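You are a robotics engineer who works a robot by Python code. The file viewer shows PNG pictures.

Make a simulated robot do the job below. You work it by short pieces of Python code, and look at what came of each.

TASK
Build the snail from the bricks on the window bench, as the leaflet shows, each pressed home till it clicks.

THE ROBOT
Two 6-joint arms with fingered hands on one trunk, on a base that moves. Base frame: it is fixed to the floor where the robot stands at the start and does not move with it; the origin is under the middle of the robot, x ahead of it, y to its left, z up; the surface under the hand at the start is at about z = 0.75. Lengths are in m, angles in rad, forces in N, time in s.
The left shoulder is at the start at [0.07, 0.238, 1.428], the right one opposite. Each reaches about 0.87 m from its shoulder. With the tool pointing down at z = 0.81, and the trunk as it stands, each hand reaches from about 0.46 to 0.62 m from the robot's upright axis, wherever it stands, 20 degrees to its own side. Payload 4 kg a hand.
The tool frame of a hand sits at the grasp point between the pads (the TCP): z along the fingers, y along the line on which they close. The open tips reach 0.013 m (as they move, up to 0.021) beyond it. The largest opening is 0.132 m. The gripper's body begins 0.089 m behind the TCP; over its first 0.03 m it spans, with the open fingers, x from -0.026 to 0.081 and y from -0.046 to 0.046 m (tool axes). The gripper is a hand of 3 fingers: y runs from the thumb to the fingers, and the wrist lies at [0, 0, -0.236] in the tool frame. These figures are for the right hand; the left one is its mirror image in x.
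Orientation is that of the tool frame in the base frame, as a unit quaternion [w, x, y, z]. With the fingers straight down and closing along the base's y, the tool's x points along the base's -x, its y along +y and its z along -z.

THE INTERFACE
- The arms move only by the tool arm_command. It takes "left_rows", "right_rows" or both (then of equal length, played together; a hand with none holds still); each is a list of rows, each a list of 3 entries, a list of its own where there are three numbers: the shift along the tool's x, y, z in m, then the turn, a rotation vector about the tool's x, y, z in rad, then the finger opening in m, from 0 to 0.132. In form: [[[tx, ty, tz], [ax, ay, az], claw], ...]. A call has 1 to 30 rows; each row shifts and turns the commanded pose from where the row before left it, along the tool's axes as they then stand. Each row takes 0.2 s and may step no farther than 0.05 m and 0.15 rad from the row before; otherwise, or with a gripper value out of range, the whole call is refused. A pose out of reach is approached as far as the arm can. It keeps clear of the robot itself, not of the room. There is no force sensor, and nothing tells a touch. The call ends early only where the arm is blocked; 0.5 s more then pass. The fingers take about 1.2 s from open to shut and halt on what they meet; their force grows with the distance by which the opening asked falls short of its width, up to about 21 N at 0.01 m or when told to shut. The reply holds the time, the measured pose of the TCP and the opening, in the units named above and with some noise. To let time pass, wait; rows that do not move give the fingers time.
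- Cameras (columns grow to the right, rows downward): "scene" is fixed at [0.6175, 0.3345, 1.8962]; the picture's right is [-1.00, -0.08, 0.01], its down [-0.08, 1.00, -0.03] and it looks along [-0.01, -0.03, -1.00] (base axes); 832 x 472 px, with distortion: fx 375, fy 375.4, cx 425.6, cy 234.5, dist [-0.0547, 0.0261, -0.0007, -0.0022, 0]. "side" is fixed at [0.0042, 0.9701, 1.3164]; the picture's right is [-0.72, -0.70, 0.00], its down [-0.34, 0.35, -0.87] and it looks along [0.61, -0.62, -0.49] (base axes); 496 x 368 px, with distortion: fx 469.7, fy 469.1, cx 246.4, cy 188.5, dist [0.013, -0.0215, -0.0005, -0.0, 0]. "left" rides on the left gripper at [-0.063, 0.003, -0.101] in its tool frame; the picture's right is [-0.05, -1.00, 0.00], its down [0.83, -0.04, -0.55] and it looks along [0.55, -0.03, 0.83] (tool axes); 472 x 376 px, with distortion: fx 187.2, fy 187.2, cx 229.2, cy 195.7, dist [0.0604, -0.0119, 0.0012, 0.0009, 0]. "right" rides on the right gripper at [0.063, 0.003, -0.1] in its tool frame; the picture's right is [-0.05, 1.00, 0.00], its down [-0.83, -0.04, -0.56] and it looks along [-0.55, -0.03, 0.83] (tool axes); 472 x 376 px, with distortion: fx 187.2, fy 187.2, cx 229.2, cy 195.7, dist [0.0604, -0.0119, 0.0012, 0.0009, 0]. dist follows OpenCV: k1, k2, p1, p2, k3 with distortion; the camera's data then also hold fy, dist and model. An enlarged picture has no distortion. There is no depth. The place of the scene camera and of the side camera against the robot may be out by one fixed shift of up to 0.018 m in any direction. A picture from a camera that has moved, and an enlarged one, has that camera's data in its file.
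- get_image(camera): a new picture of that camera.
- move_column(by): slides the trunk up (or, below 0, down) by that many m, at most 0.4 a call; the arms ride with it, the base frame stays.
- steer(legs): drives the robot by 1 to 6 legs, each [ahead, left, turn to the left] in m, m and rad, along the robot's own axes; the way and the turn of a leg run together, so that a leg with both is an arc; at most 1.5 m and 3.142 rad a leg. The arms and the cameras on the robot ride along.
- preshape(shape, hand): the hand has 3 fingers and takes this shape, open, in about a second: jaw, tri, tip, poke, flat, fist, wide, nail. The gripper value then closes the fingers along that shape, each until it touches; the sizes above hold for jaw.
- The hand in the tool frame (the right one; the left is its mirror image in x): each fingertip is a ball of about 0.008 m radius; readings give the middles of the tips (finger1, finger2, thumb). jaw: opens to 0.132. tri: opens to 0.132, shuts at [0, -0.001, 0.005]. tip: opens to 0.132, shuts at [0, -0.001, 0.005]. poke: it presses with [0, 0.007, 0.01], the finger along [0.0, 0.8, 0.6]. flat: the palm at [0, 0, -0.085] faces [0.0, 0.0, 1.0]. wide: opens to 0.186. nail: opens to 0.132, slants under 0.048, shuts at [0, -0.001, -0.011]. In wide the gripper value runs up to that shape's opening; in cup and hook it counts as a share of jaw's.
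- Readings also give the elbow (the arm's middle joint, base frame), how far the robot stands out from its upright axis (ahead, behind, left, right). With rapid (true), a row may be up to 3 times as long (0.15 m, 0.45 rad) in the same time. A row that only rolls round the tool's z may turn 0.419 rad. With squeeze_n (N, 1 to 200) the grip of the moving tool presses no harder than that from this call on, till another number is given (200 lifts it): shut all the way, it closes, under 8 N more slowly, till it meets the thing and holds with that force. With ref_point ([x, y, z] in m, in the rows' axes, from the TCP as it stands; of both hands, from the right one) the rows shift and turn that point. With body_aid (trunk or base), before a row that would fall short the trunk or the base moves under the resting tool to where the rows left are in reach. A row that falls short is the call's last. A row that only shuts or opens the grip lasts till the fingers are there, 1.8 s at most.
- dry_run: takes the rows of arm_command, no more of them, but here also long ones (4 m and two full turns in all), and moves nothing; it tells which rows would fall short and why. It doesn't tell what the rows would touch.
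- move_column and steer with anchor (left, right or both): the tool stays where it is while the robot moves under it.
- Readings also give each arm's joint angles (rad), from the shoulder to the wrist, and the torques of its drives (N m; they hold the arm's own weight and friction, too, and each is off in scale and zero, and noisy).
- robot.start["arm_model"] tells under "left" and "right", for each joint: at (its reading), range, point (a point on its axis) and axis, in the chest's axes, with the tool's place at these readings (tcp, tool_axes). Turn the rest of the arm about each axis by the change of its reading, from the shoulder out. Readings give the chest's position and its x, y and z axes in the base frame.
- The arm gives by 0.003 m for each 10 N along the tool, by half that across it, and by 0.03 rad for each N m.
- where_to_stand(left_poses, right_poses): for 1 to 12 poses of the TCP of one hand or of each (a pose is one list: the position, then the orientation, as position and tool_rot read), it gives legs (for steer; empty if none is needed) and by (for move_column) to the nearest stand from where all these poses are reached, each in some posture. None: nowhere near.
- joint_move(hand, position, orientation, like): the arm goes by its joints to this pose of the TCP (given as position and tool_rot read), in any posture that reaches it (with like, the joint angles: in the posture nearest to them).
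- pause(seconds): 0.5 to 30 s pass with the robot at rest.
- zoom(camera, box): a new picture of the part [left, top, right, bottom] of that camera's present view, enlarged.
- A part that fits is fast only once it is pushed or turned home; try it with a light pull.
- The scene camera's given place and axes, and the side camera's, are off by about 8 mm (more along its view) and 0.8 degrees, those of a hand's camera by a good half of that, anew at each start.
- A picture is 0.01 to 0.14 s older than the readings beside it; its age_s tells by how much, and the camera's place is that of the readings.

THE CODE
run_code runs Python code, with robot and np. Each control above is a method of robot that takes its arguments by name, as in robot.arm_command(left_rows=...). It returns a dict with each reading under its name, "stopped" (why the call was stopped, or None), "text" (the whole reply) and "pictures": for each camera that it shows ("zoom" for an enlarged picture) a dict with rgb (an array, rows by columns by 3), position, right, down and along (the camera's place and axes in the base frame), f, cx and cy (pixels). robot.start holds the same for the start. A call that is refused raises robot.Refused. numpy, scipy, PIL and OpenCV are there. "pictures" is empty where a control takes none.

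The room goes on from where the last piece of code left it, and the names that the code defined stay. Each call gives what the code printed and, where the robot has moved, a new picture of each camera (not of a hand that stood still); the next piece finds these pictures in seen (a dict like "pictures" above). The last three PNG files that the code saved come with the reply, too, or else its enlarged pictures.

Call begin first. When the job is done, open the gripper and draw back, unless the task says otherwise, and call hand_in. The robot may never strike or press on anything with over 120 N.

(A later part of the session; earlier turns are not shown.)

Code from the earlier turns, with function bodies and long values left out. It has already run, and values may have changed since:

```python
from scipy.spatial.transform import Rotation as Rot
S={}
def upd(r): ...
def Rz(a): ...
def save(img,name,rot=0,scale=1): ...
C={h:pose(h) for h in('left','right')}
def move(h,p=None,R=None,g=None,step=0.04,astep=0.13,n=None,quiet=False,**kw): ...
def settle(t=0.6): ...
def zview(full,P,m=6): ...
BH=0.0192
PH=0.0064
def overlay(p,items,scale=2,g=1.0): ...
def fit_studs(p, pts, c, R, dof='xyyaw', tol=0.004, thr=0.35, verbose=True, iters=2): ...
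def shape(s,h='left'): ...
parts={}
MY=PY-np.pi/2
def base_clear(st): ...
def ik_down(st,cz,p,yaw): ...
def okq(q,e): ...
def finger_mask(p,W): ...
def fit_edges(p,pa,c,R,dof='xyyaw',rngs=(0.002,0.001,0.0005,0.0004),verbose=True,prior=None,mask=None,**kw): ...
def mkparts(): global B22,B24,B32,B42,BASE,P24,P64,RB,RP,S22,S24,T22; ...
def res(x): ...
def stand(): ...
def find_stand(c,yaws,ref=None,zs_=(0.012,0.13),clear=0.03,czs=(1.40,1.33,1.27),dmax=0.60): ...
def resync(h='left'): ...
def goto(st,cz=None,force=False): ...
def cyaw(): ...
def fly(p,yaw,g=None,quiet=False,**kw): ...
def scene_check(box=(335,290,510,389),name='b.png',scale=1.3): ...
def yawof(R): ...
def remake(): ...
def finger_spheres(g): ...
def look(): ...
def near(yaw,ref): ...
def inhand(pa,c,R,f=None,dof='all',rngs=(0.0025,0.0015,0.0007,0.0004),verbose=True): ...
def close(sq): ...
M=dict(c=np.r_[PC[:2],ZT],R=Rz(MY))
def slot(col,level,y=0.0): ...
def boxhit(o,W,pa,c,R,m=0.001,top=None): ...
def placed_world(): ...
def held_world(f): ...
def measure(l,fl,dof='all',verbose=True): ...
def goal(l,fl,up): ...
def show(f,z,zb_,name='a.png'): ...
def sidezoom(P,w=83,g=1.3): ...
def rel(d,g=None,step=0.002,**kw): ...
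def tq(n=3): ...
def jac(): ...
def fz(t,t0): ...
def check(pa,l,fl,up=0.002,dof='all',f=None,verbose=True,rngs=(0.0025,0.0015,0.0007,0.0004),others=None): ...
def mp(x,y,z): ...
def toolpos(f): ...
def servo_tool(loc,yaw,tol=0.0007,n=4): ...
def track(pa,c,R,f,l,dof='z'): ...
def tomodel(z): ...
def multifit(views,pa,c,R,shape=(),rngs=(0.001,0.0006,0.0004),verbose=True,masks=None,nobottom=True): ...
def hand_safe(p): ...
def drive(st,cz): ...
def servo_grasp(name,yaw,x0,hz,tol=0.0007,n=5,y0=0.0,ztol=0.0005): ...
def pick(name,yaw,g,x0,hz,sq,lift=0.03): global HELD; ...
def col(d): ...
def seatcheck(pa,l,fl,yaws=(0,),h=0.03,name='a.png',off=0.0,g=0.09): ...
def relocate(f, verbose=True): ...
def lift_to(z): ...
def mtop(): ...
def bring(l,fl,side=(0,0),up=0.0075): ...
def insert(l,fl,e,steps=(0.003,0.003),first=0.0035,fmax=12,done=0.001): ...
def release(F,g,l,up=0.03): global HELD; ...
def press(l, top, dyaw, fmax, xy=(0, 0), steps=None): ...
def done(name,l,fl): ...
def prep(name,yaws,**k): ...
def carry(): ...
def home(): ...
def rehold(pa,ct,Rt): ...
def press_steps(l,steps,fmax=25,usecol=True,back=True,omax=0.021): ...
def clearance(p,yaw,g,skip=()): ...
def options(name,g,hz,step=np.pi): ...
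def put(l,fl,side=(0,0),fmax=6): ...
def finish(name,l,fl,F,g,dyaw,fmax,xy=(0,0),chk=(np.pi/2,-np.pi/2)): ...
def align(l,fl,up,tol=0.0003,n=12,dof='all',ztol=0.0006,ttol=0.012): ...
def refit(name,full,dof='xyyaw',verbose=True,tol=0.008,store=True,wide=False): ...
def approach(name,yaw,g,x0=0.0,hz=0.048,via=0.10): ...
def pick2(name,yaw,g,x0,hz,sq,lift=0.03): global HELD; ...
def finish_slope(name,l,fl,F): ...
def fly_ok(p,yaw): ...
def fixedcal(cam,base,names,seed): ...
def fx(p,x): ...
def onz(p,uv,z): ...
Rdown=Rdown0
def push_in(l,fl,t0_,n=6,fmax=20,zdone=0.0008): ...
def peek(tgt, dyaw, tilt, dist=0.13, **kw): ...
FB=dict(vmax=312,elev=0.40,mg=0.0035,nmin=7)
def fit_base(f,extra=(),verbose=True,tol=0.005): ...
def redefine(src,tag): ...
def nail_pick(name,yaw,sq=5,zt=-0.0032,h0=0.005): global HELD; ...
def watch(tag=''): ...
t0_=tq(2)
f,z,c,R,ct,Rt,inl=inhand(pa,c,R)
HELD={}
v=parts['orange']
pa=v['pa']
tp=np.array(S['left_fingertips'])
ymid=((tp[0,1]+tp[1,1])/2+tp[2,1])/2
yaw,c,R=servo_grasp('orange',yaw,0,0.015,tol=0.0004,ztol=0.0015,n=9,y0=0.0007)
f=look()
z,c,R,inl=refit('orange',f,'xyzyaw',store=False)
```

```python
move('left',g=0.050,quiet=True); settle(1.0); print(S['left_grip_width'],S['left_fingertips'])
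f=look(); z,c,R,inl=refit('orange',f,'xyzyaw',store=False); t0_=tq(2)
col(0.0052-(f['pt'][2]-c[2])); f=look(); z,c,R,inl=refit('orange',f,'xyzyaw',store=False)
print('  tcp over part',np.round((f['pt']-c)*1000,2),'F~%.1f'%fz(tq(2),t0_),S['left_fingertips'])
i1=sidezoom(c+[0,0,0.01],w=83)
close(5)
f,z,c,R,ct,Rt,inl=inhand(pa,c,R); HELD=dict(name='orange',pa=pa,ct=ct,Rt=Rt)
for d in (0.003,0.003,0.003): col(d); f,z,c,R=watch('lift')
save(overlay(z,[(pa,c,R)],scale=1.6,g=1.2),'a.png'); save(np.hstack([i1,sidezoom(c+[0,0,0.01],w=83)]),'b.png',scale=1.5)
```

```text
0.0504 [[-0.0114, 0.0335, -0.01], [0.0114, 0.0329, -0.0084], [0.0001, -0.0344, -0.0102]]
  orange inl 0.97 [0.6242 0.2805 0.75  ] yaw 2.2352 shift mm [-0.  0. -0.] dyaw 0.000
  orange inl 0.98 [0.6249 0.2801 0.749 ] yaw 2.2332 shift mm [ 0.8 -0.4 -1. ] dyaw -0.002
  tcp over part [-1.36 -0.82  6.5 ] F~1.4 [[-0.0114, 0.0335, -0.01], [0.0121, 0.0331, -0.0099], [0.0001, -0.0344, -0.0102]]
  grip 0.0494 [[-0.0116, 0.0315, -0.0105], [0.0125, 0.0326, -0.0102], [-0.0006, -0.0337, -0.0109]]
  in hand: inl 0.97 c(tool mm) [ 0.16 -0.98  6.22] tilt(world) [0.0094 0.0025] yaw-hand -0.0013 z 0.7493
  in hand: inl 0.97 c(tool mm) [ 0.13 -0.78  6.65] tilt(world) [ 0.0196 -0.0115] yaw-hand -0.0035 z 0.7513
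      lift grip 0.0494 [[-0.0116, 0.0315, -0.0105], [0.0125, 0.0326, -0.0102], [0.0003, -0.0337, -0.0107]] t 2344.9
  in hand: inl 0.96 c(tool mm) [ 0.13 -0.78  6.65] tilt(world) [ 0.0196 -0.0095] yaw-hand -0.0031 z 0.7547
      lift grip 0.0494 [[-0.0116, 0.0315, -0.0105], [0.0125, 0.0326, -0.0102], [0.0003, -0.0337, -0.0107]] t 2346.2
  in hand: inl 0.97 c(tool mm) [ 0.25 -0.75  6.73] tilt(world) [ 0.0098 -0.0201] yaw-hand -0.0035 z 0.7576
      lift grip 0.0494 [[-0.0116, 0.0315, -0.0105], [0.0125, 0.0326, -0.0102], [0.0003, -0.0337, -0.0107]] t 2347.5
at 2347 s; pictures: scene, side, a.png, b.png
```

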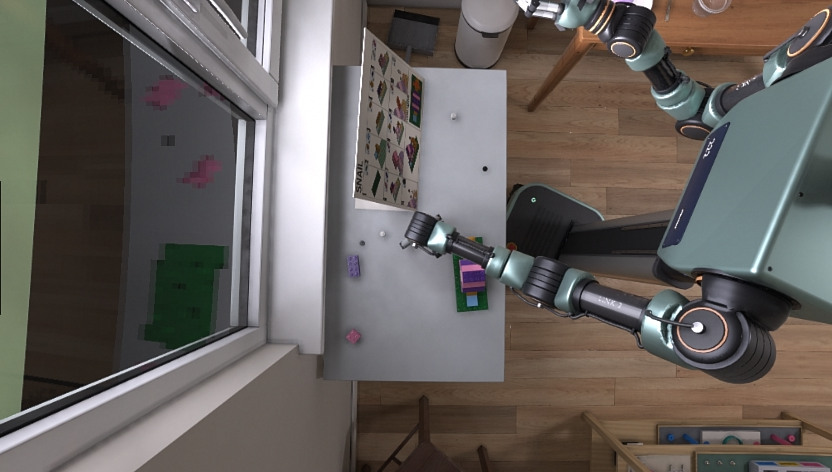

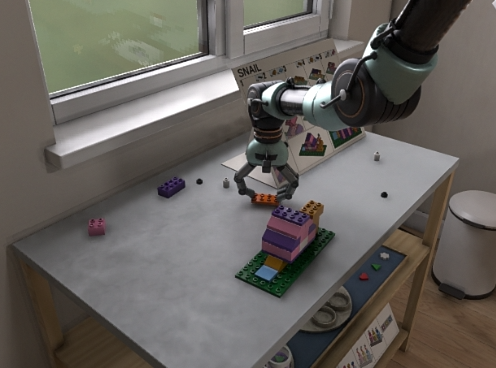

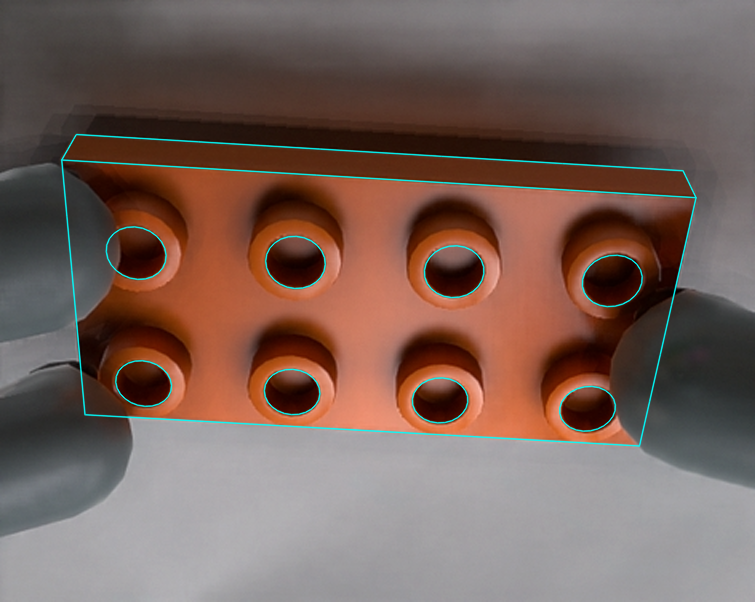

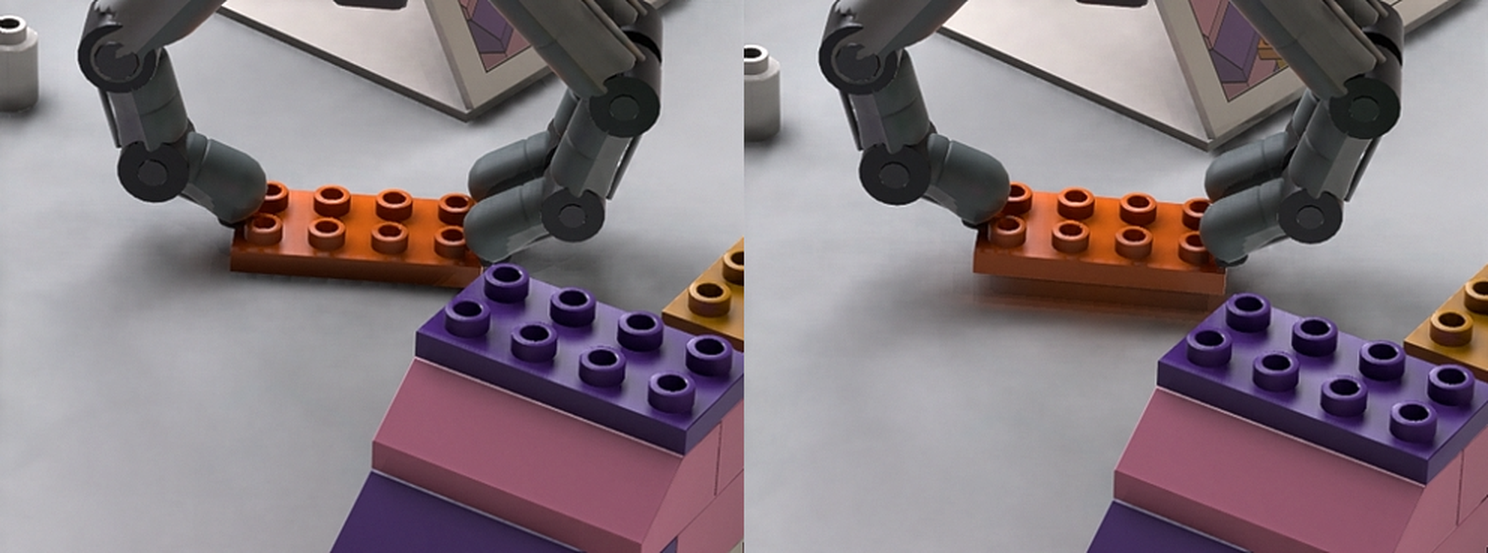

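```python
zc=C['left'][0][2]; my=yawof(M['R']); yt=my-np.pi
fly([0.625,0.37,zc],-4.2,step=0.015,astep=0.05,quiet=True); watch('a')
p_=mp(-0.083,0.145,0); fly([p_[0],p_[1],zc],yt,step=0.015,astep=0.05,quiet=True); f,z,c,R=watch('b')
print(S['left_joint angles'])
col(0.7690-c[2]); f,z,c,R=watch('up')
p_=mp(-0.083,0.075,0); fly([p_[0],p_[1],C['left'][0][2]],yt,step=0.015,quiet=True)
l=slot(1.5,PH+0.0005)+[-0.003,0,0]; fl=1
f,z,zb_,e,er=measure(l,fl); show(f,z,zb_); save(sidezoom(mp(-0.08,0.03,0.02),w=110),'b.png',scale=1.6)
```

```text
in hand: inl 0.97 c(tool mm) [ 0.26 -0.75  6.77] tilt(world) [ 0.0016 -0.0251] yaw-hand -0.0033 z 0.7571
      a grip 0.0494 [[-0.0116, 0.0315, -0.0105], [0.0125, 0.0326, -0.0102], [0.0003, -0.0337, -0.0107]] t 2349.7
  in hand: inl 0.97 c(tool mm) [ 0.29 -0.77  6.87] tilt(world) [-0.0108 -0.0233] yaw-hand -0.0029 z 0.7576
      b grip 0.0494 [[-0.0116, 0.0315, -0.0105], [0.0125, 0.0326, -0.0102], [0.0003, -0.0337, -0.0107]] t 2352.4
[0.106, 0.461, 0.0, 1.164, 0.476, -1.312, -2.796]
  in hand: inl 0.90 c(tool mm) [ 0.33 -0.8   6.91] tilt(world) [-0.0128 -0.0224] yaw-hand -0.0045 z 0.7691
      up grip 0.0494 [[-0.0116, 0.0315, -0.0105], [0.0125, 0.0326, -0.0102], [0.0003, -0.0337, -0.0107]] t 2353.8
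  base: 18/18 rms 0.056 [0.4655 0.3879 0.7494] yaw -1.3925 tilt [ 0.0001 -0.0016]
  part vs slot mm [ 1.36 76.47  6.05] rot [ 0.0243 -0.0205 -0.0094] inl 0.93 in tool [ 0.3  -0.77  6.89]
at 2356 s; pictures: scene, right, left, side, a.png, b.png
```

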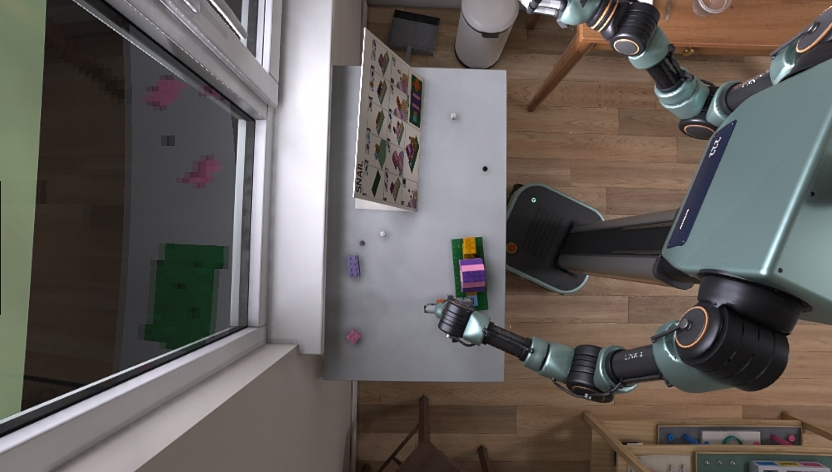

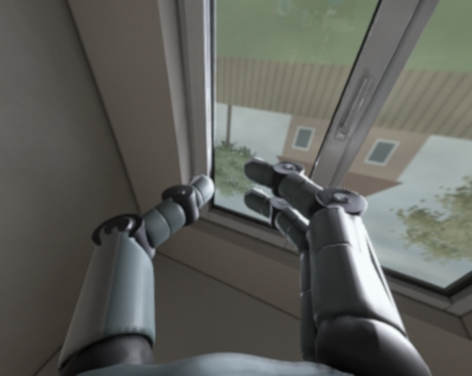

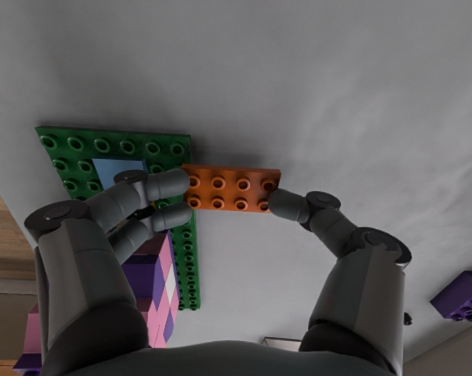

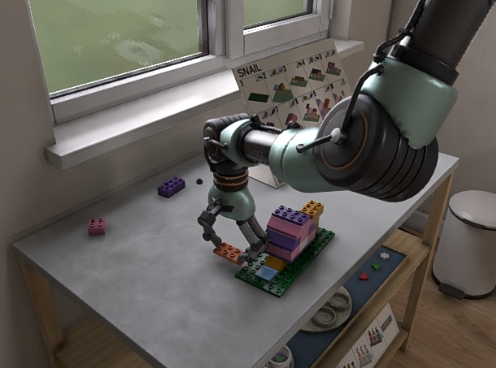

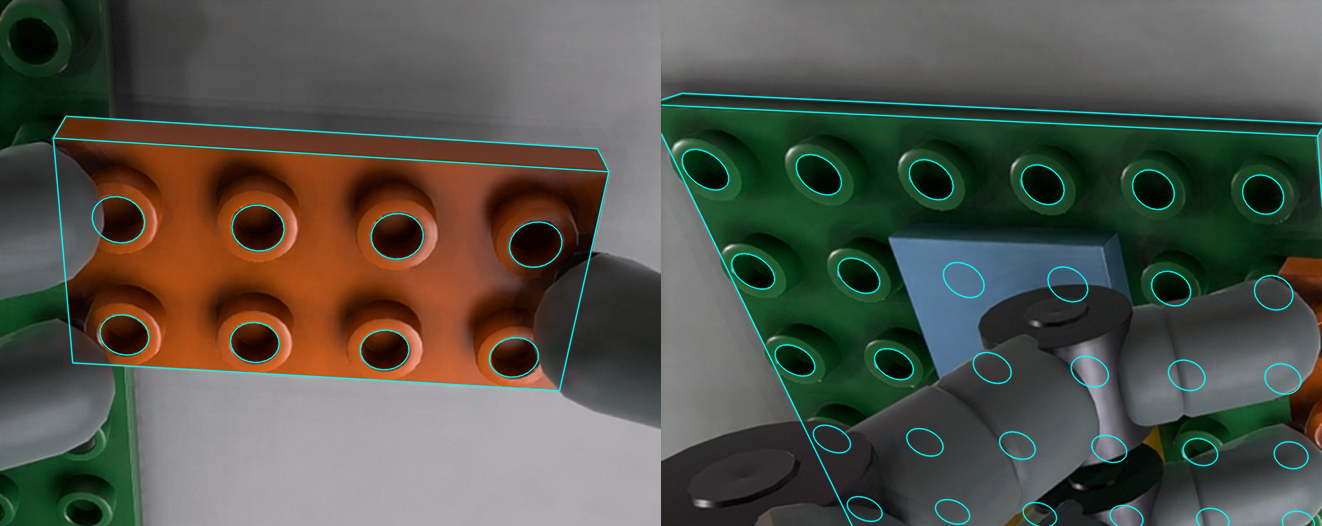

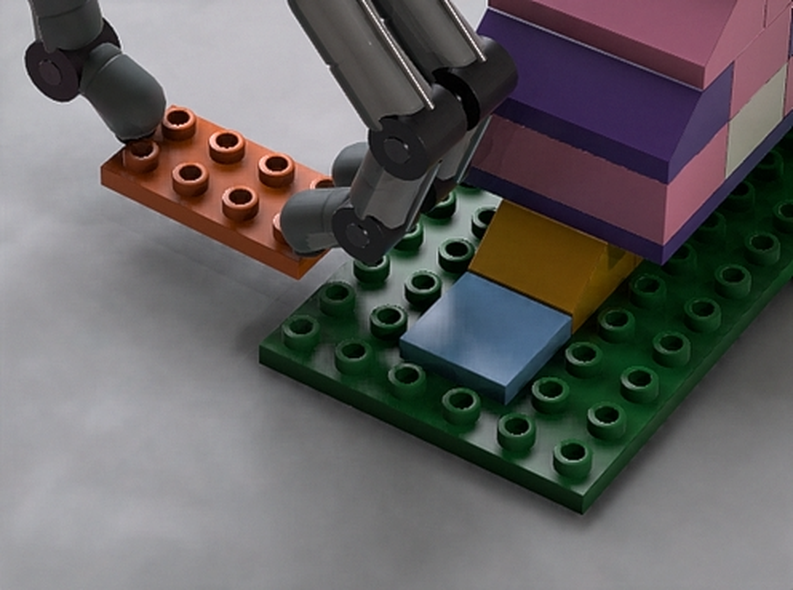

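```python
l=slot(1.5,PH+0.0005)+[-0.0003,0,0]
p_,R_=goal(l+[-0.001,0,0],fl,0.0055); move('left',p_,R_,step=0.012,quiet=True)
FB['nmin']=6
f,z,zb_,e,er=align(l,fl,0.0045,tol=0.0006,ztol=0.0015,ttol=0.03,n=4)
t0_=tq(2); col(-e[2]-0.0012); f,z,zb_,e,er=measure(l,fl,verbose=False); print('F~%.1f'%fz(tq(2),t0_))
show(f,z,zb_); save(sidezoom(mp(-0.08,0.0,0.02),w=83),'b.png',scale=1.6)
```

```text
base: 9/9 rms 0.079 [0.4652 0.3882 0.75  ] yaw -1.3926 tilt [ 0.0019 -0.0024]
  part vs slot mm [-1.58 -0.25  5.41] rot [-0.0031  0.001  -0.0008] inl 0.98 in tool [ 0.18 -0.77  6.65]
  part vs slot mm [ 0.39 -0.44  4.57] rot [-0.0003  0.0019  0.0015] inl 0.97 in tool [ 0.11 -0.79  6.59]
  part vs slot mm [-0.24 -0.41 -0.96] rot [-0.0009  0.0012  0.0016] inl 0.99 in tool [ 0.16 -0.79  6.62]
F~0.5
at 2362 s; pictures: scene, right, left, side, a.png, b.png
```

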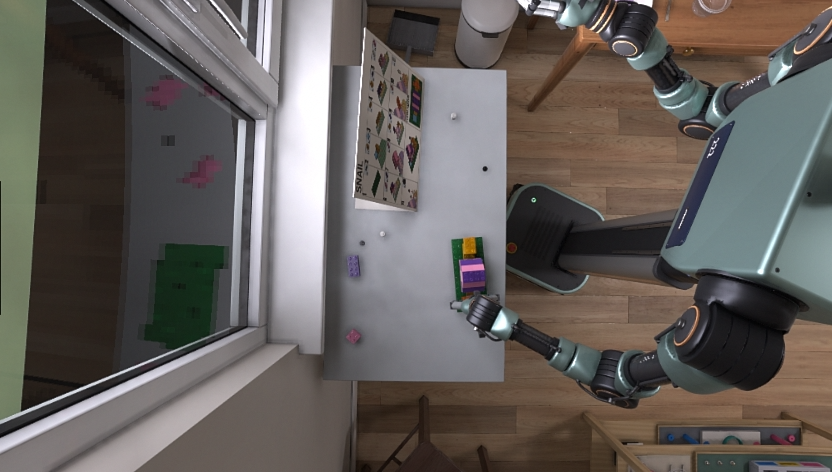

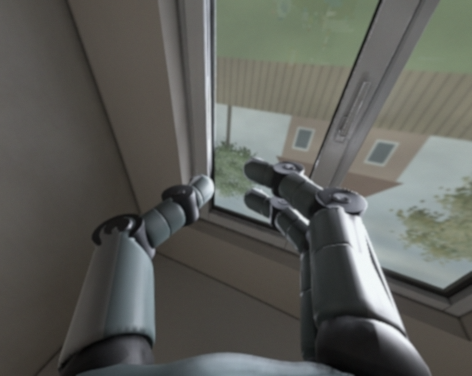

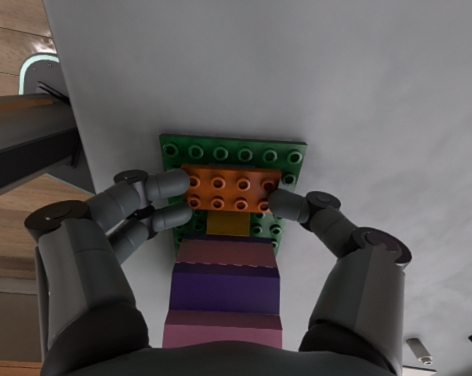

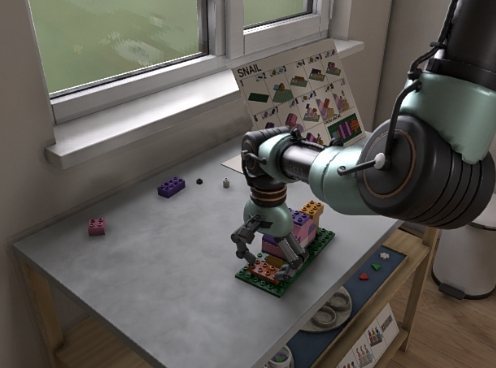

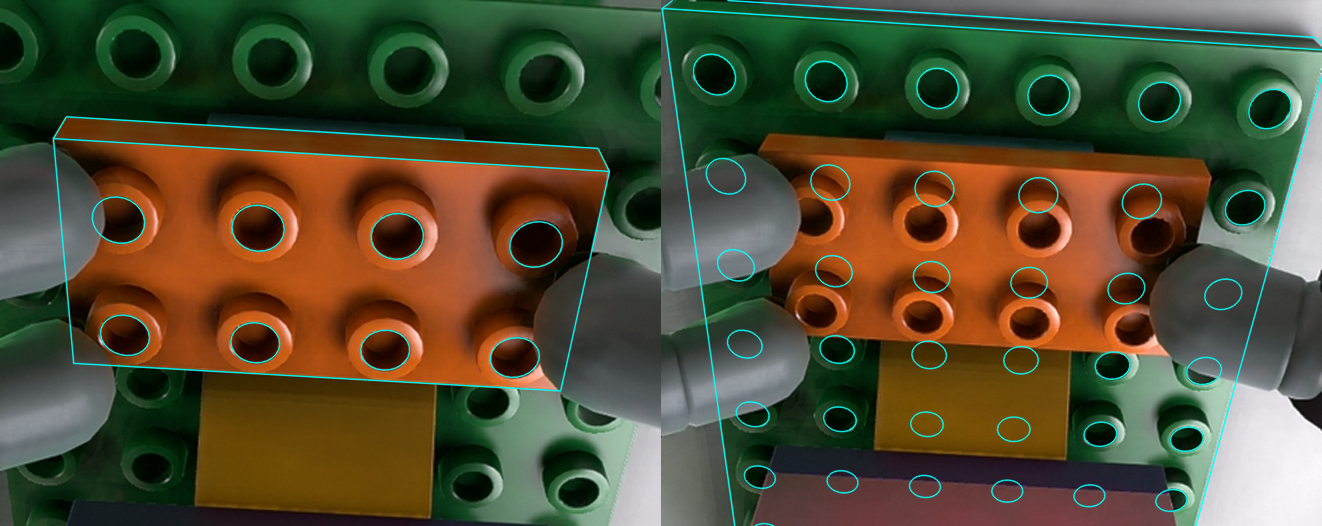

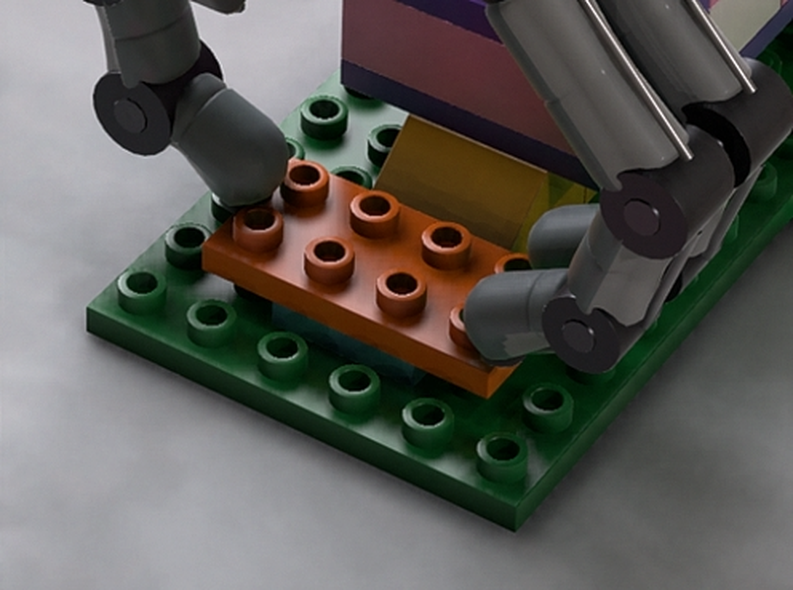

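```python
col(0.0015); move('left',g=0.053,quiet=True); settle(0.6); HELD={}
col(0.010); look(); rel([0,0,0.022],step=0.011); look()
shape('jaw'); move('left',g=0.078,quiet=True,squeeze_n=200); settle(0.8)
def see_on(pa,c,R,dof='all'):
    f=look(); z=zview(f,pa.hull()@R.T+c,m=10)
    o=fit_studs(z,pa.studs,c,R,'xyyaw',tol=0.006,verbose=False,thr=0.4)
    if o: c,R=o[:2]
    c,R,inl=fit_edges(z,pa,c,R,dof,rngs=(0.002,0.0012,0.0007,0.0004),verbose=False); return f,z,c,R,inl
f,z,c,R,inl=see_on(pa,mp(*l),M['R']@Rz(np.pi)); fit_base(f,[(pa,c,R)])
print(inl,np.round((M['R'].T@(c-M['c'])-l)*1000,2),np.round(Rot.from_matrix(M['R'].T@R@Rz(np.pi).T).as_rotvec(),3))
save(overlay(z,[(pa,c,R)],scale=1.4,g=1.2),'a.png'); save(sidezoom(mp(-0.08,0.0,0.02),w=83),'b.png',scale=1.6)
```

```text
base: 14/14 rms 0.059 [0.4652 0.3881 0.7502] yaw -1.3928 tilt [ 0.0022 -0.0015]
0.9969788519637462 [-0.18  0.07 -0.87] [-0.006  0.008  0.009]
at 2371 s; pictures: scene, right, left, side, a.png, b.png
```

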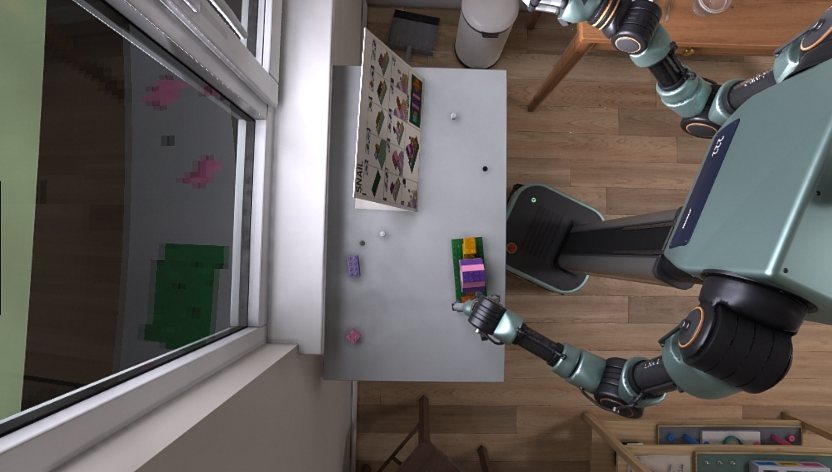

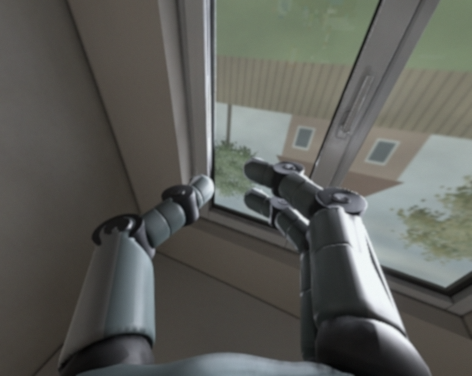

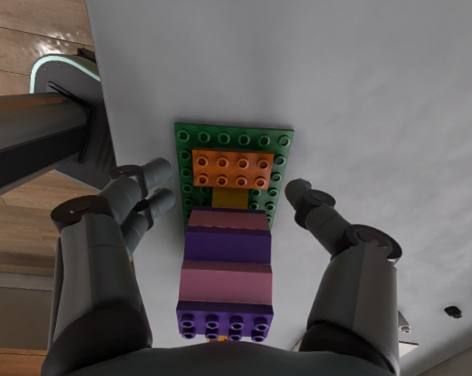

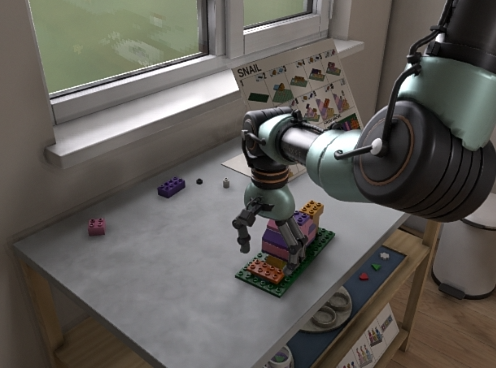

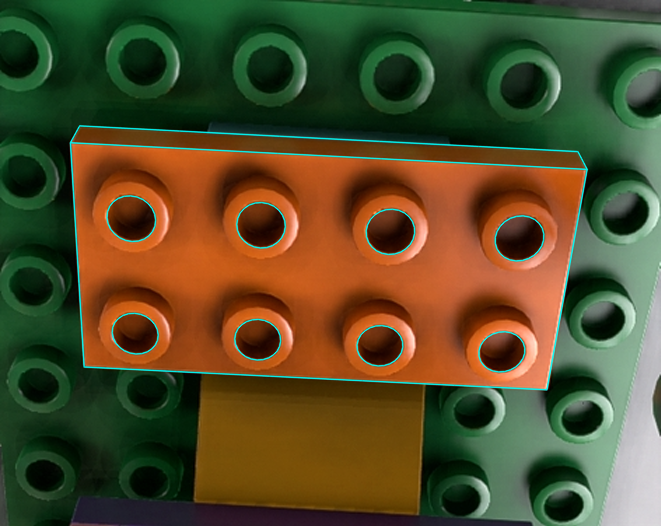

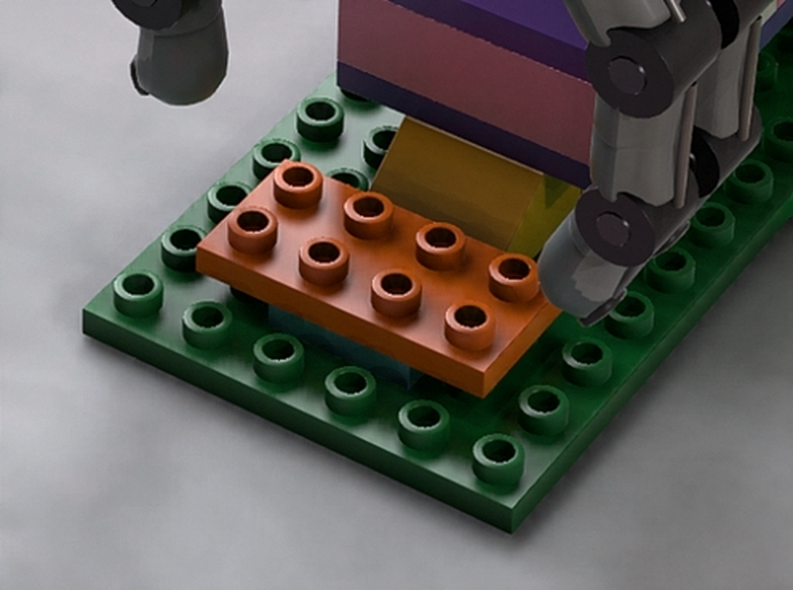

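```python
Rg_=Rdown(near(yawof(R),cyaw()))@Rot.from_rotvec([-0.022,0,0]).as_matrix()
def tgt(h): 
    p=c.copy(); p[2]=M['c'][2]+h; return p+Rg_@[0,0.0006,0]
move('left',tgt(0.033),Rg_,step=0.008,quiet=True)
for i in range(6):
    f,z,c,R,inl=see_on(pa,c,R); fit_base(f,[(pa,c,R)],verbose=False); e_=tgt(0.0285)-f['pt']; print(np.round(e_*1000,2),round(inl,2))
    if np.abs(e_[:2]).max()<0.0005 and abs(e_[2])<0.0012: break
    move('left',tgt(0.0285),Rg_,step=0.006,quiet=True)
t0_=tq(2); col(0.0247-toolpos(f)[2]); f,z,c,R,inl=see_on(pa,c,R); fit_base(f,[(pa,c,R)],verbose=False); print(toolpos(f)*1000,'F~%.1f'%fz(tq(2),t0_))
close(10)
f,z,c,R,ct,Rt,inl=inhand(pa,c,R); HELD=dict(name='orange',pa=pa,ct=ct,Rt=Rt); i1=sidezoom(mp(-0.08,0.0,0.02),w=83)
for d in (0.002,0.003): col(d); f,z,c,R=watch('lift'); zb_=fit_base(f,[(pa,c,R)])
for i in range(3): upd(robot.pause(seconds=5)); f,z,c,R=watch('pause')
save(overlay(z,[(pa,c,R)],scale=1.4,g=1.2),'a.png'); save(np.hstack([i1,sidezoom(mp(-0.08,0.0,0.02),w=83)]),'b.png',scale=1.5)
```

```text
[ 0.04 -0.71 -5.19] 0.96
[0.15 0.31 0.59] 0.97
[-80.1536  -0.7932  25.182 ] F~-0.1
  grip 0.0578 [[-0.0116, 0.0354, 0.005], [0.0117, 0.0359, 0.0052], [-0.0002, -0.0381, 0.0043]]
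  in hand: inl 0.98 c(tool mm) [-0.04 -1.25 13.95] tilt(world) [ 0.0036 -0.003 ] yaw-hand 0.0002 z 0.7609
  in hand: inl 0.98 c(tool mm) [ 0.31 -1.19 16.32] tilt(world) [ 0.0036 -0.0024] yaw-hand 0.0002 z 0.7622
      lift grip 0.0554 [[-0.0117, 0.0346, 0.006], [0.0115, 0.0346, 0.0049], [0.0006, -0.0373, 0.0044]] t 2380.5
  base: 9/9 rms 0.083 [0.4655 0.3888 0.75  ] yaw -1.3912 tilt [-0.0006 -0.0012]
  in hand: inl 0.97 c(tool mm) [ 0.23 -2.12 19.1 ] tilt(world) [0.0033 0.0065] yaw-hand -0.0007 z 0.7620
      lift grip 0.0481 [[-0.0117, 0.0321, 0.005], [0.0119, 0.0318, 0.0052], [-0.0005, -0.032, 0.0035]] t 2381.8
  base: 9/9 rms 0.082 [0.4653 0.388  0.7497] yaw -1.3931 tilt [ 0.0022 -0.002 ]
  in hand: inl 0.96 c(tool mm) [ 0.27 -2.27 19.17] tilt(world) [0.0036 0.0038] yaw-hand 0.0008 z 0.7620
      pause grip 0.0481 [[-0.0117, 0.0317, 0.0054], [0.012, 0.0311, 0.005], [-0.0005, -0.032, 0.0035]] t 2387.3
  in hand: inl 0.98 c(tool mm) [ 0.25 -2.31 19.14] tilt(world) [0.0043 0.0025] yaw-hand 0.0018 z 0.7620
      pause grip 0.0481 [[-0.0117, 0.0317, 0.0054], [0.012, 0.0311, 0.005], [-0.0005, -0.032, 0.0035]] t 2392.8
  in hand: inl 0.98 c(tool mm) [ 0.26 -2.34 19.16] tilt(world) [0.0042 0.0022] yaw-hand 0.0022 z 0.7620
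      pause grip 0.0481 [[-0.0117, 0.0317, 0.0054], [0.012, 0.0311, 0.005], [-0.0005, -0.032, 0.0035]] t 2398.4
at 2398 s; pictures: scene, left, side, a.png, b.png
```

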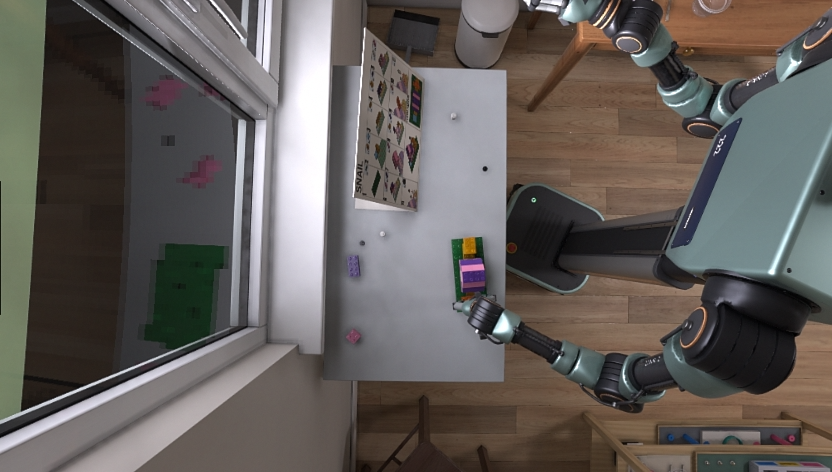

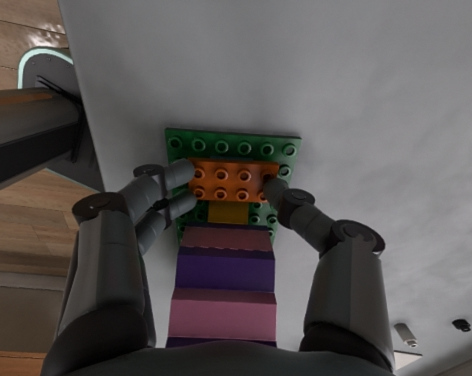

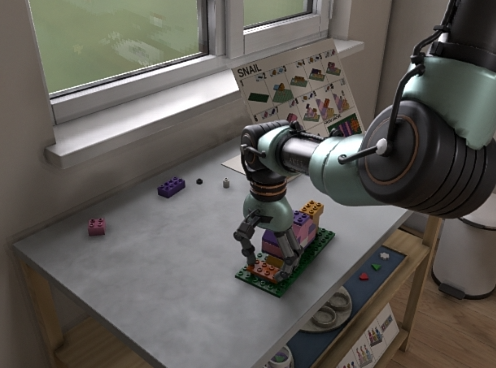

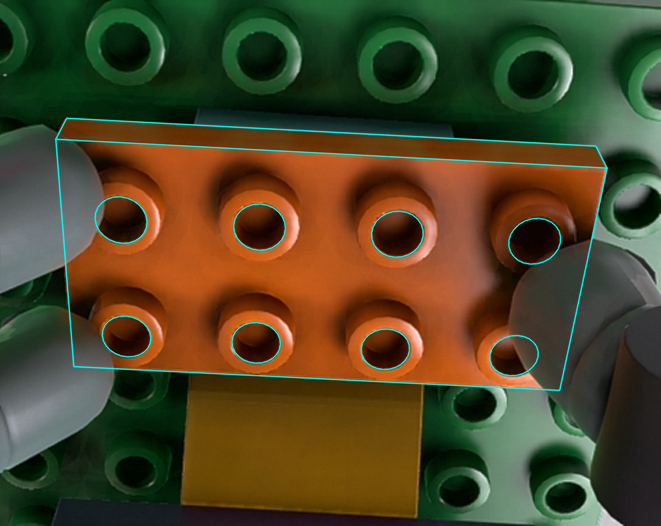

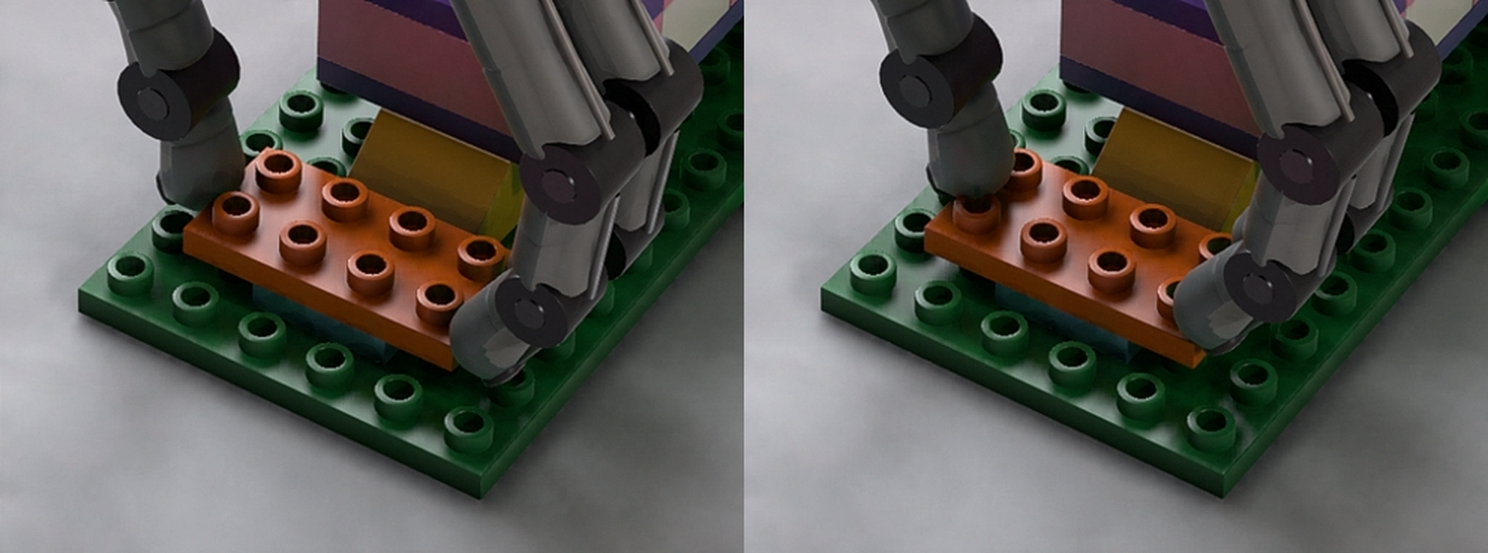

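```python
HELD={}
move('left',g=0.078,quiet=True); settle(0.8); look()
for i in range(6):
    f,z,c,R,inl=see_on(pa,c,R); fit_base(f,[(pa,c,R)],verbose=False); e_=tgt(0.0295)-f['pt']; print(np.round(e_*1000,2),round(inl,2))
    if np.abs(e_[:2]).max()<0.0006 and abs(e_[2])<0.002: break
    move('left',tgt(0.0295),Rg_,step=0.006,quiet=True)
t0_=tq(2); col(0.0102-(f['pt'][2]-c[2])); f,z,c,R,inl=see_on(pa,c,R); fit_base(f,[(pa,c,R)],verbose=False); print(toolpos(f)*1000,(f['pt']-c)*1000,'F~%.1f'%fz(tq(2),t0_),S['left_fingertips'])
close(4); print('F~%.1f'%fz(tq(2),t0_))
f,z,c,R,ct,Rt,inl=inhand(pa,c,R); HELD=dict(name='orange',pa=pa,ct=ct,Rt=Rt); i1=sidezoom(mp(-0.08,0.0,0.02),w=83)
for d in (0.002,0.002,0.003): 
    col(d); f,z,c,R=watch('lift'); zb_=fit_base(f,[(pa,c,R)])
save(overlay(z,[(pa,c,R)],scale=1.4,g=1.2),'a.png'); save(np.hstack([i1,sidezoom(mp(-0.08,0.0,0.02),w=83)]),'b.png',scale=1.5)
```

```text
[ 1.28 -0.19 -0.25] 0.96
[ 0.36 -0.2  -0.46] 0.97
[-80.3093   0.9592  22.5678] [-0.1183  0.0437  9.8644] F~-0.1 [[-0.0119, 0.0479, 0.0049], [0.0115, 0.0468, 0.005], [0.0001, -0.0489, 0.004]]
  grip 0.067 [[-0.0126, 0.044, 0.0054], [0.0117, 0.0446, 0.0054], [0.0003, -0.0392, 0.0041]]
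F~2.0
  in hand: inl 0.97 c(tool mm) [-0.21  1.35 10.48] tilt(world) [0.0053 0.007 ] yaw-hand 0.0078 z 0.7633
  in hand: inl 0.98 c(tool mm) [-0.32  1.82 11.62] tilt(world) [0.0076 0.0054] yaw-hand 0.0091 z 0.7626
      lift grip 0.0659 [[-0.0126, 0.044, 0.0054], [0.0117, 0.0446, 0.0054], [0.0003, -0.0392, 0.0041]] t 2409.7
  base: 11/11 rms 0.083 [0.4651 0.3892 0.7499] yaw -1.3915 tilt [ 0.0007 -0.0016]
  in hand: inl 0.99 c(tool mm) [-0.08  2.51 13.08] tilt(world) [-0.0092 -0.0101] yaw-hand 0.0005 z 0.7635
      lift grip 0.0599 [[-0.012, 0.0411, 0.0047], [0.0115, 0.0408, 0.0056], [0.0001, -0.036, 0.0044]] t 2411.0
  base: 11/11 rms 0.080 [0.4636 0.3895 0.7503] yaw -1.3847 tilt [-0.0002 -0.0002]
  in hand: inl 1.00 c(tool mm) [-0.13  2.52 13.03] tilt(world) [-0.0086 -0.0098] yaw-hand 0.0003 z 0.7663
      lift grip 0.0599 [[-0.012, 0.0411, 0.0047], [0.0115, 0.0408, 0.0056], [0.0001, -0.036, 0.0044]] t 2412.2
  base: 9/9 rms 0.083 [0.465  0.3893 0.7503] yaw -1.3835 tilt [ 0.0001 -0.0012]
at 2412 s; pictures: scene, left, side, a.png, b.png
```

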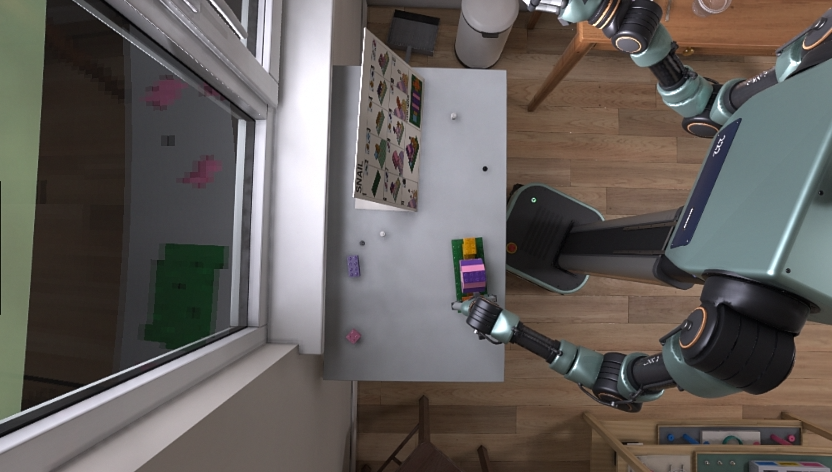

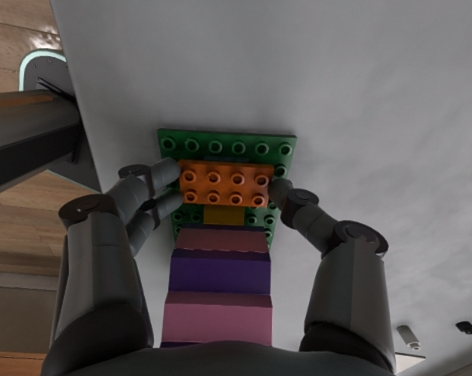

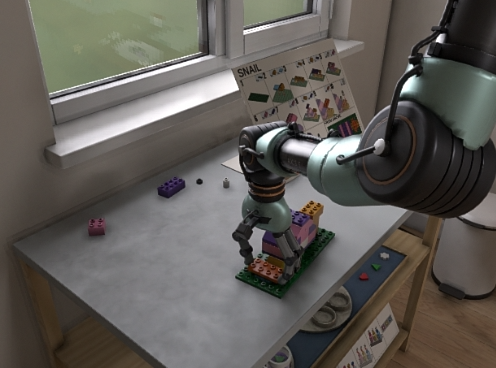

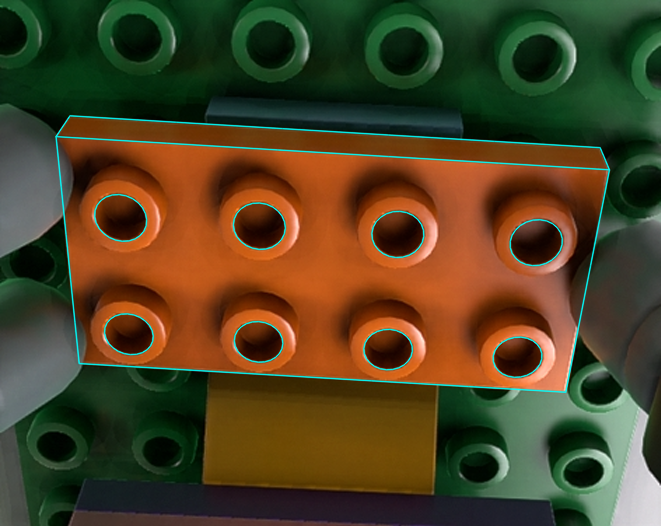

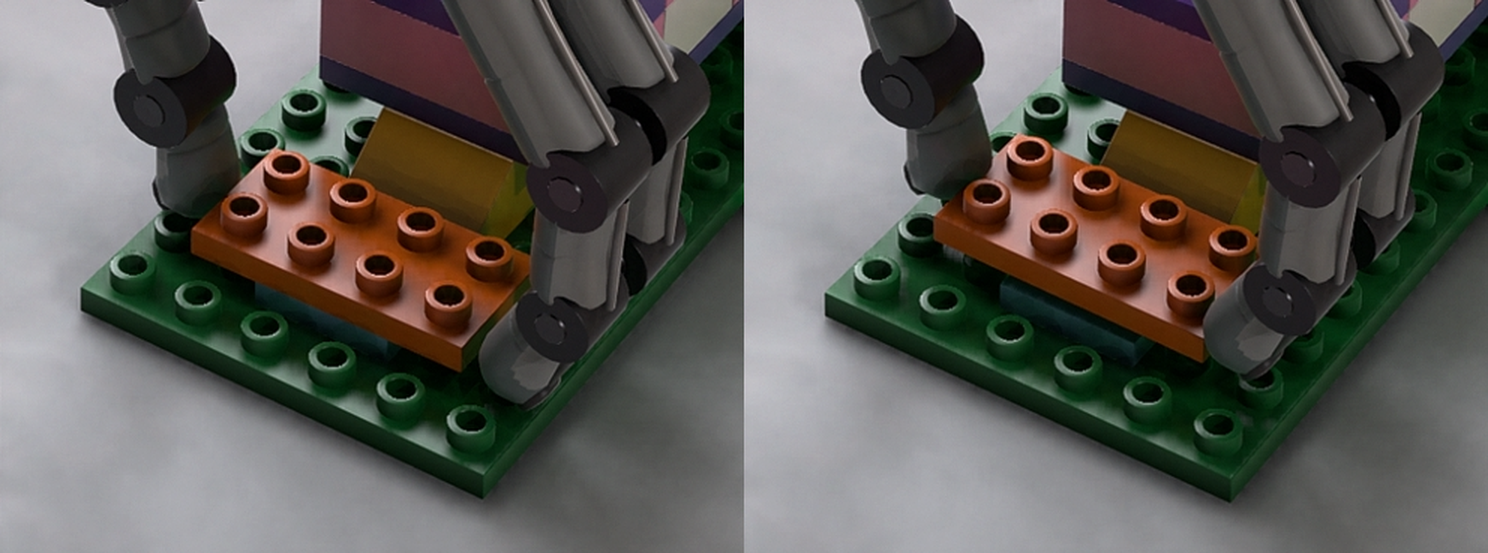

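```python
for i in range(3): upd(robot.pause(seconds=7)); f,z,c,R=watch('pause')
rel([0,0,0.008],step=0.008); watch('up'); rel([0,0,-0.008],step=0.008); watch('down')
upd(robot.pause(seconds=7)); f,z,c,R=watch('pause')
```

```text
in hand: inl 1.00 c(tool mm) [-0.13  2.53 13.03] tilt(world) [-0.0087 -0.0097] yaw-hand 0.0002 z 0.7663
      pause grip 0.0599 [[-0.012, 0.0411, 0.0047], [0.0115, 0.0408, 0.0056], [0.0001, -0.036, 0.0044]] t 2419.7
  in hand: inl 1.00 c(tool mm) [-0.13  2.52 13.04] tilt(world) [-0.0087 -0.0098] yaw-hand 0.0002 z 0.7663
      pause grip 0.0599 [[-0.012, 0.0411, 0.0047], [0.0115, 0.0408, 0.0056], [0.0001, -0.036, 0.0044]] t 2427.2
  in hand: inl 1.00 c(tool mm) [-0.13  2.52 13.04] tilt(world) [-0.0088 -0.0097] yaw-hand 0.0002 z 0.7663
      pause grip 0.0599 [[-0.012, 0.0411, 0.0047], [0.0115, 0.0408, 0.0056], [0.0001, -0.036, 0.0044]] t 2434.7
  in hand: inl 0.99 c(tool mm) [-0.14  2.54 13.04] tilt(world) [-0.0083 -0.0097] yaw-hand 0.0002 z 0.7739
      up grip 0.0599 [[-0.012, 0.0411, 0.0047], [0.0115, 0.0408, 0.0056], [0.0001, -0.036, 0.0044]] t 2435.8
  in hand: inl 1.00 c(tool mm) [-0.12  2.54 13.08] tilt(world) [-0.0094 -0.0114] yaw-hand -0.0000 z 0.7673
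      down grip 0.0599 [[-0.012, 0.0411, 0.0047], [0.0115, 0.0408, 0.0056], [0.0001, -0.036, 0.0044]] t 2437.0
  in hand: inl 1.00 c(tool mm) [-0.12  2.54 13.08] tilt(world) [-0.0094 -0.0115] yaw-hand -0.0000 z 0.7673
      pause grip 0.0599 [[-0.012, 0.0411, 0.0047], [0.0115, 0.0408, 0.0056], [0.0001, -0.036, 0.0044]] t 2444.5
at 2444 s; pictures: scene, side, 5117_zoom.png, 5121_zoom.png, 5125_zoom.png
```

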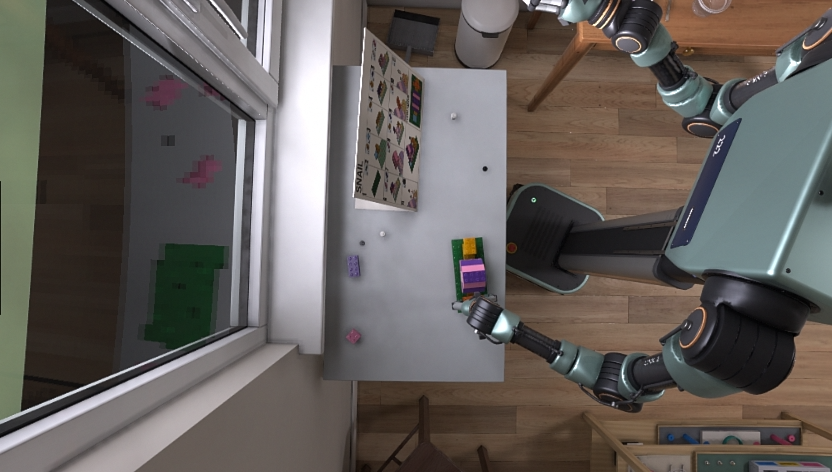

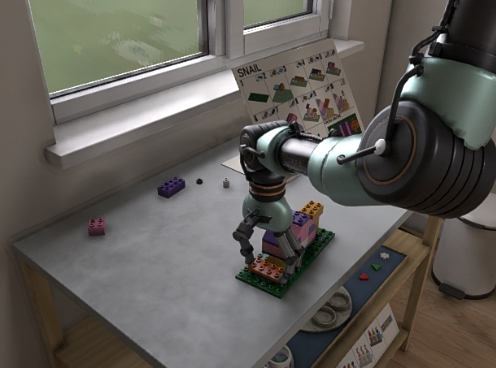

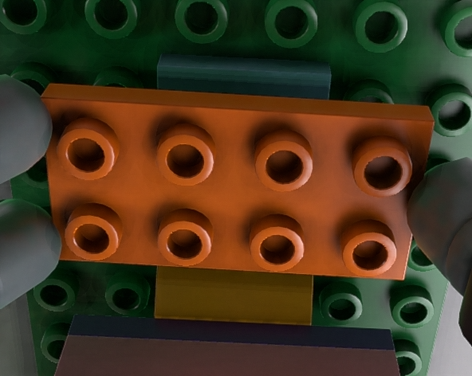

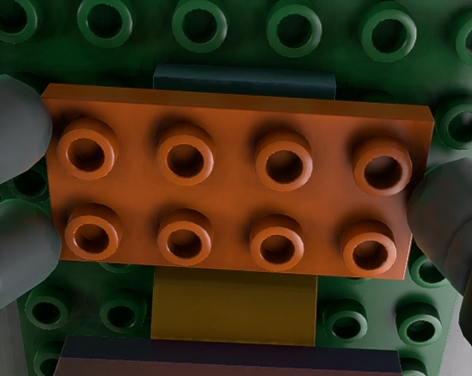

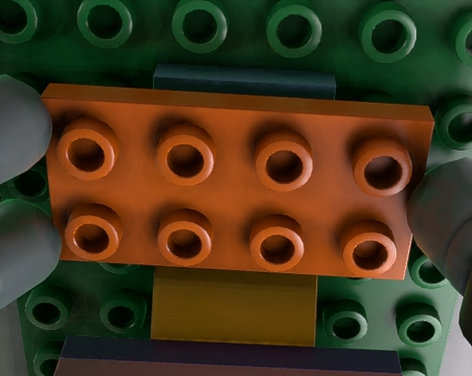

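```python
my=yawof(M['R']); R_now=C['left'][1]
p_=mp(-0.082,0.15,0.036); move('left',p_,R_now,step=0.015,quiet=True); watch('out')
p_=mp(0.0,0.155,0.028); fly(p_,my-np.pi*0.55,step=0.015,astep=0.10,quiet=True); watch('mid')
p_=mp(0.08,0.145,0.028); fly(p_,my,step=0.015,astep=0.10,quiet=True); watch('turned')
l=slot(11.5,3*BH+0.0008); fl=0
p_,R_=goal(l+[0.002,0.14,0],fl,0.016); move('left',p_,R_,step=0.012,quiet=True); watch('high')
p_,R_=goal(l+[0.002,0,0],fl,0.016); move('left',p_,R_,step=0.012,quiet=True)
FB['nmin']=7
f,z,zb_,e,er=measure(l,fl)
p_,R_=goal(l,fl,0.0085); move('left',p_,R_,step=0.005,quiet=True)
f,z,zb_,e,er=align(l,fl,0.0075,tol=0.0003,ztol=0.001,n=12); show(f,z,zb_)
save(sidezoom(mp(*(l+[0,0,0.0])),w=83),'b.png',scale=1.6)
```

```text
in hand: inl 0.95 c(tool mm) [ 0.09  2.61 13.79] tilt(world) [-0.0102 -0.0041] yaw-hand -0.0051 z 0.7712
      out grip 0.0598 [[-0.012, 0.0411, 0.0047], [0.0115, 0.0408, 0.0056], [0.0001, -0.036, 0.0044]] t 2447.3
  in hand: inl 0.34 c(tool mm) [-3.4   4.88  5.6 ] tilt(world) [-0.1925 -0.0105] yaw-hand -0.0792 z 0.7742
      mid grip 0.0 [[-0.0121, 0.0053, 0.0063], [0.012, 0.0064, 0.0047], [-0.0001, -0.0054, 0.0042]] t 2451.7
Traceback (most recent call last):
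  File "code162", line 3, in <module>
    p_=mp(0.0,0.155,0.028); fly(p_,my-np.pi*0.55,step=0.015,astep=0.10,quiet=True); watch('mid')
                                                                                    ~~~~~^^^^^^^
  File "code143", line 13, in watch
    assert inl>0.6,'lost it'
           ^^^^^^^
AssertionError: lost it
at 2452 s; pictures: scene, left, side, 5130_zoom.png, 5134_zoom.png
```

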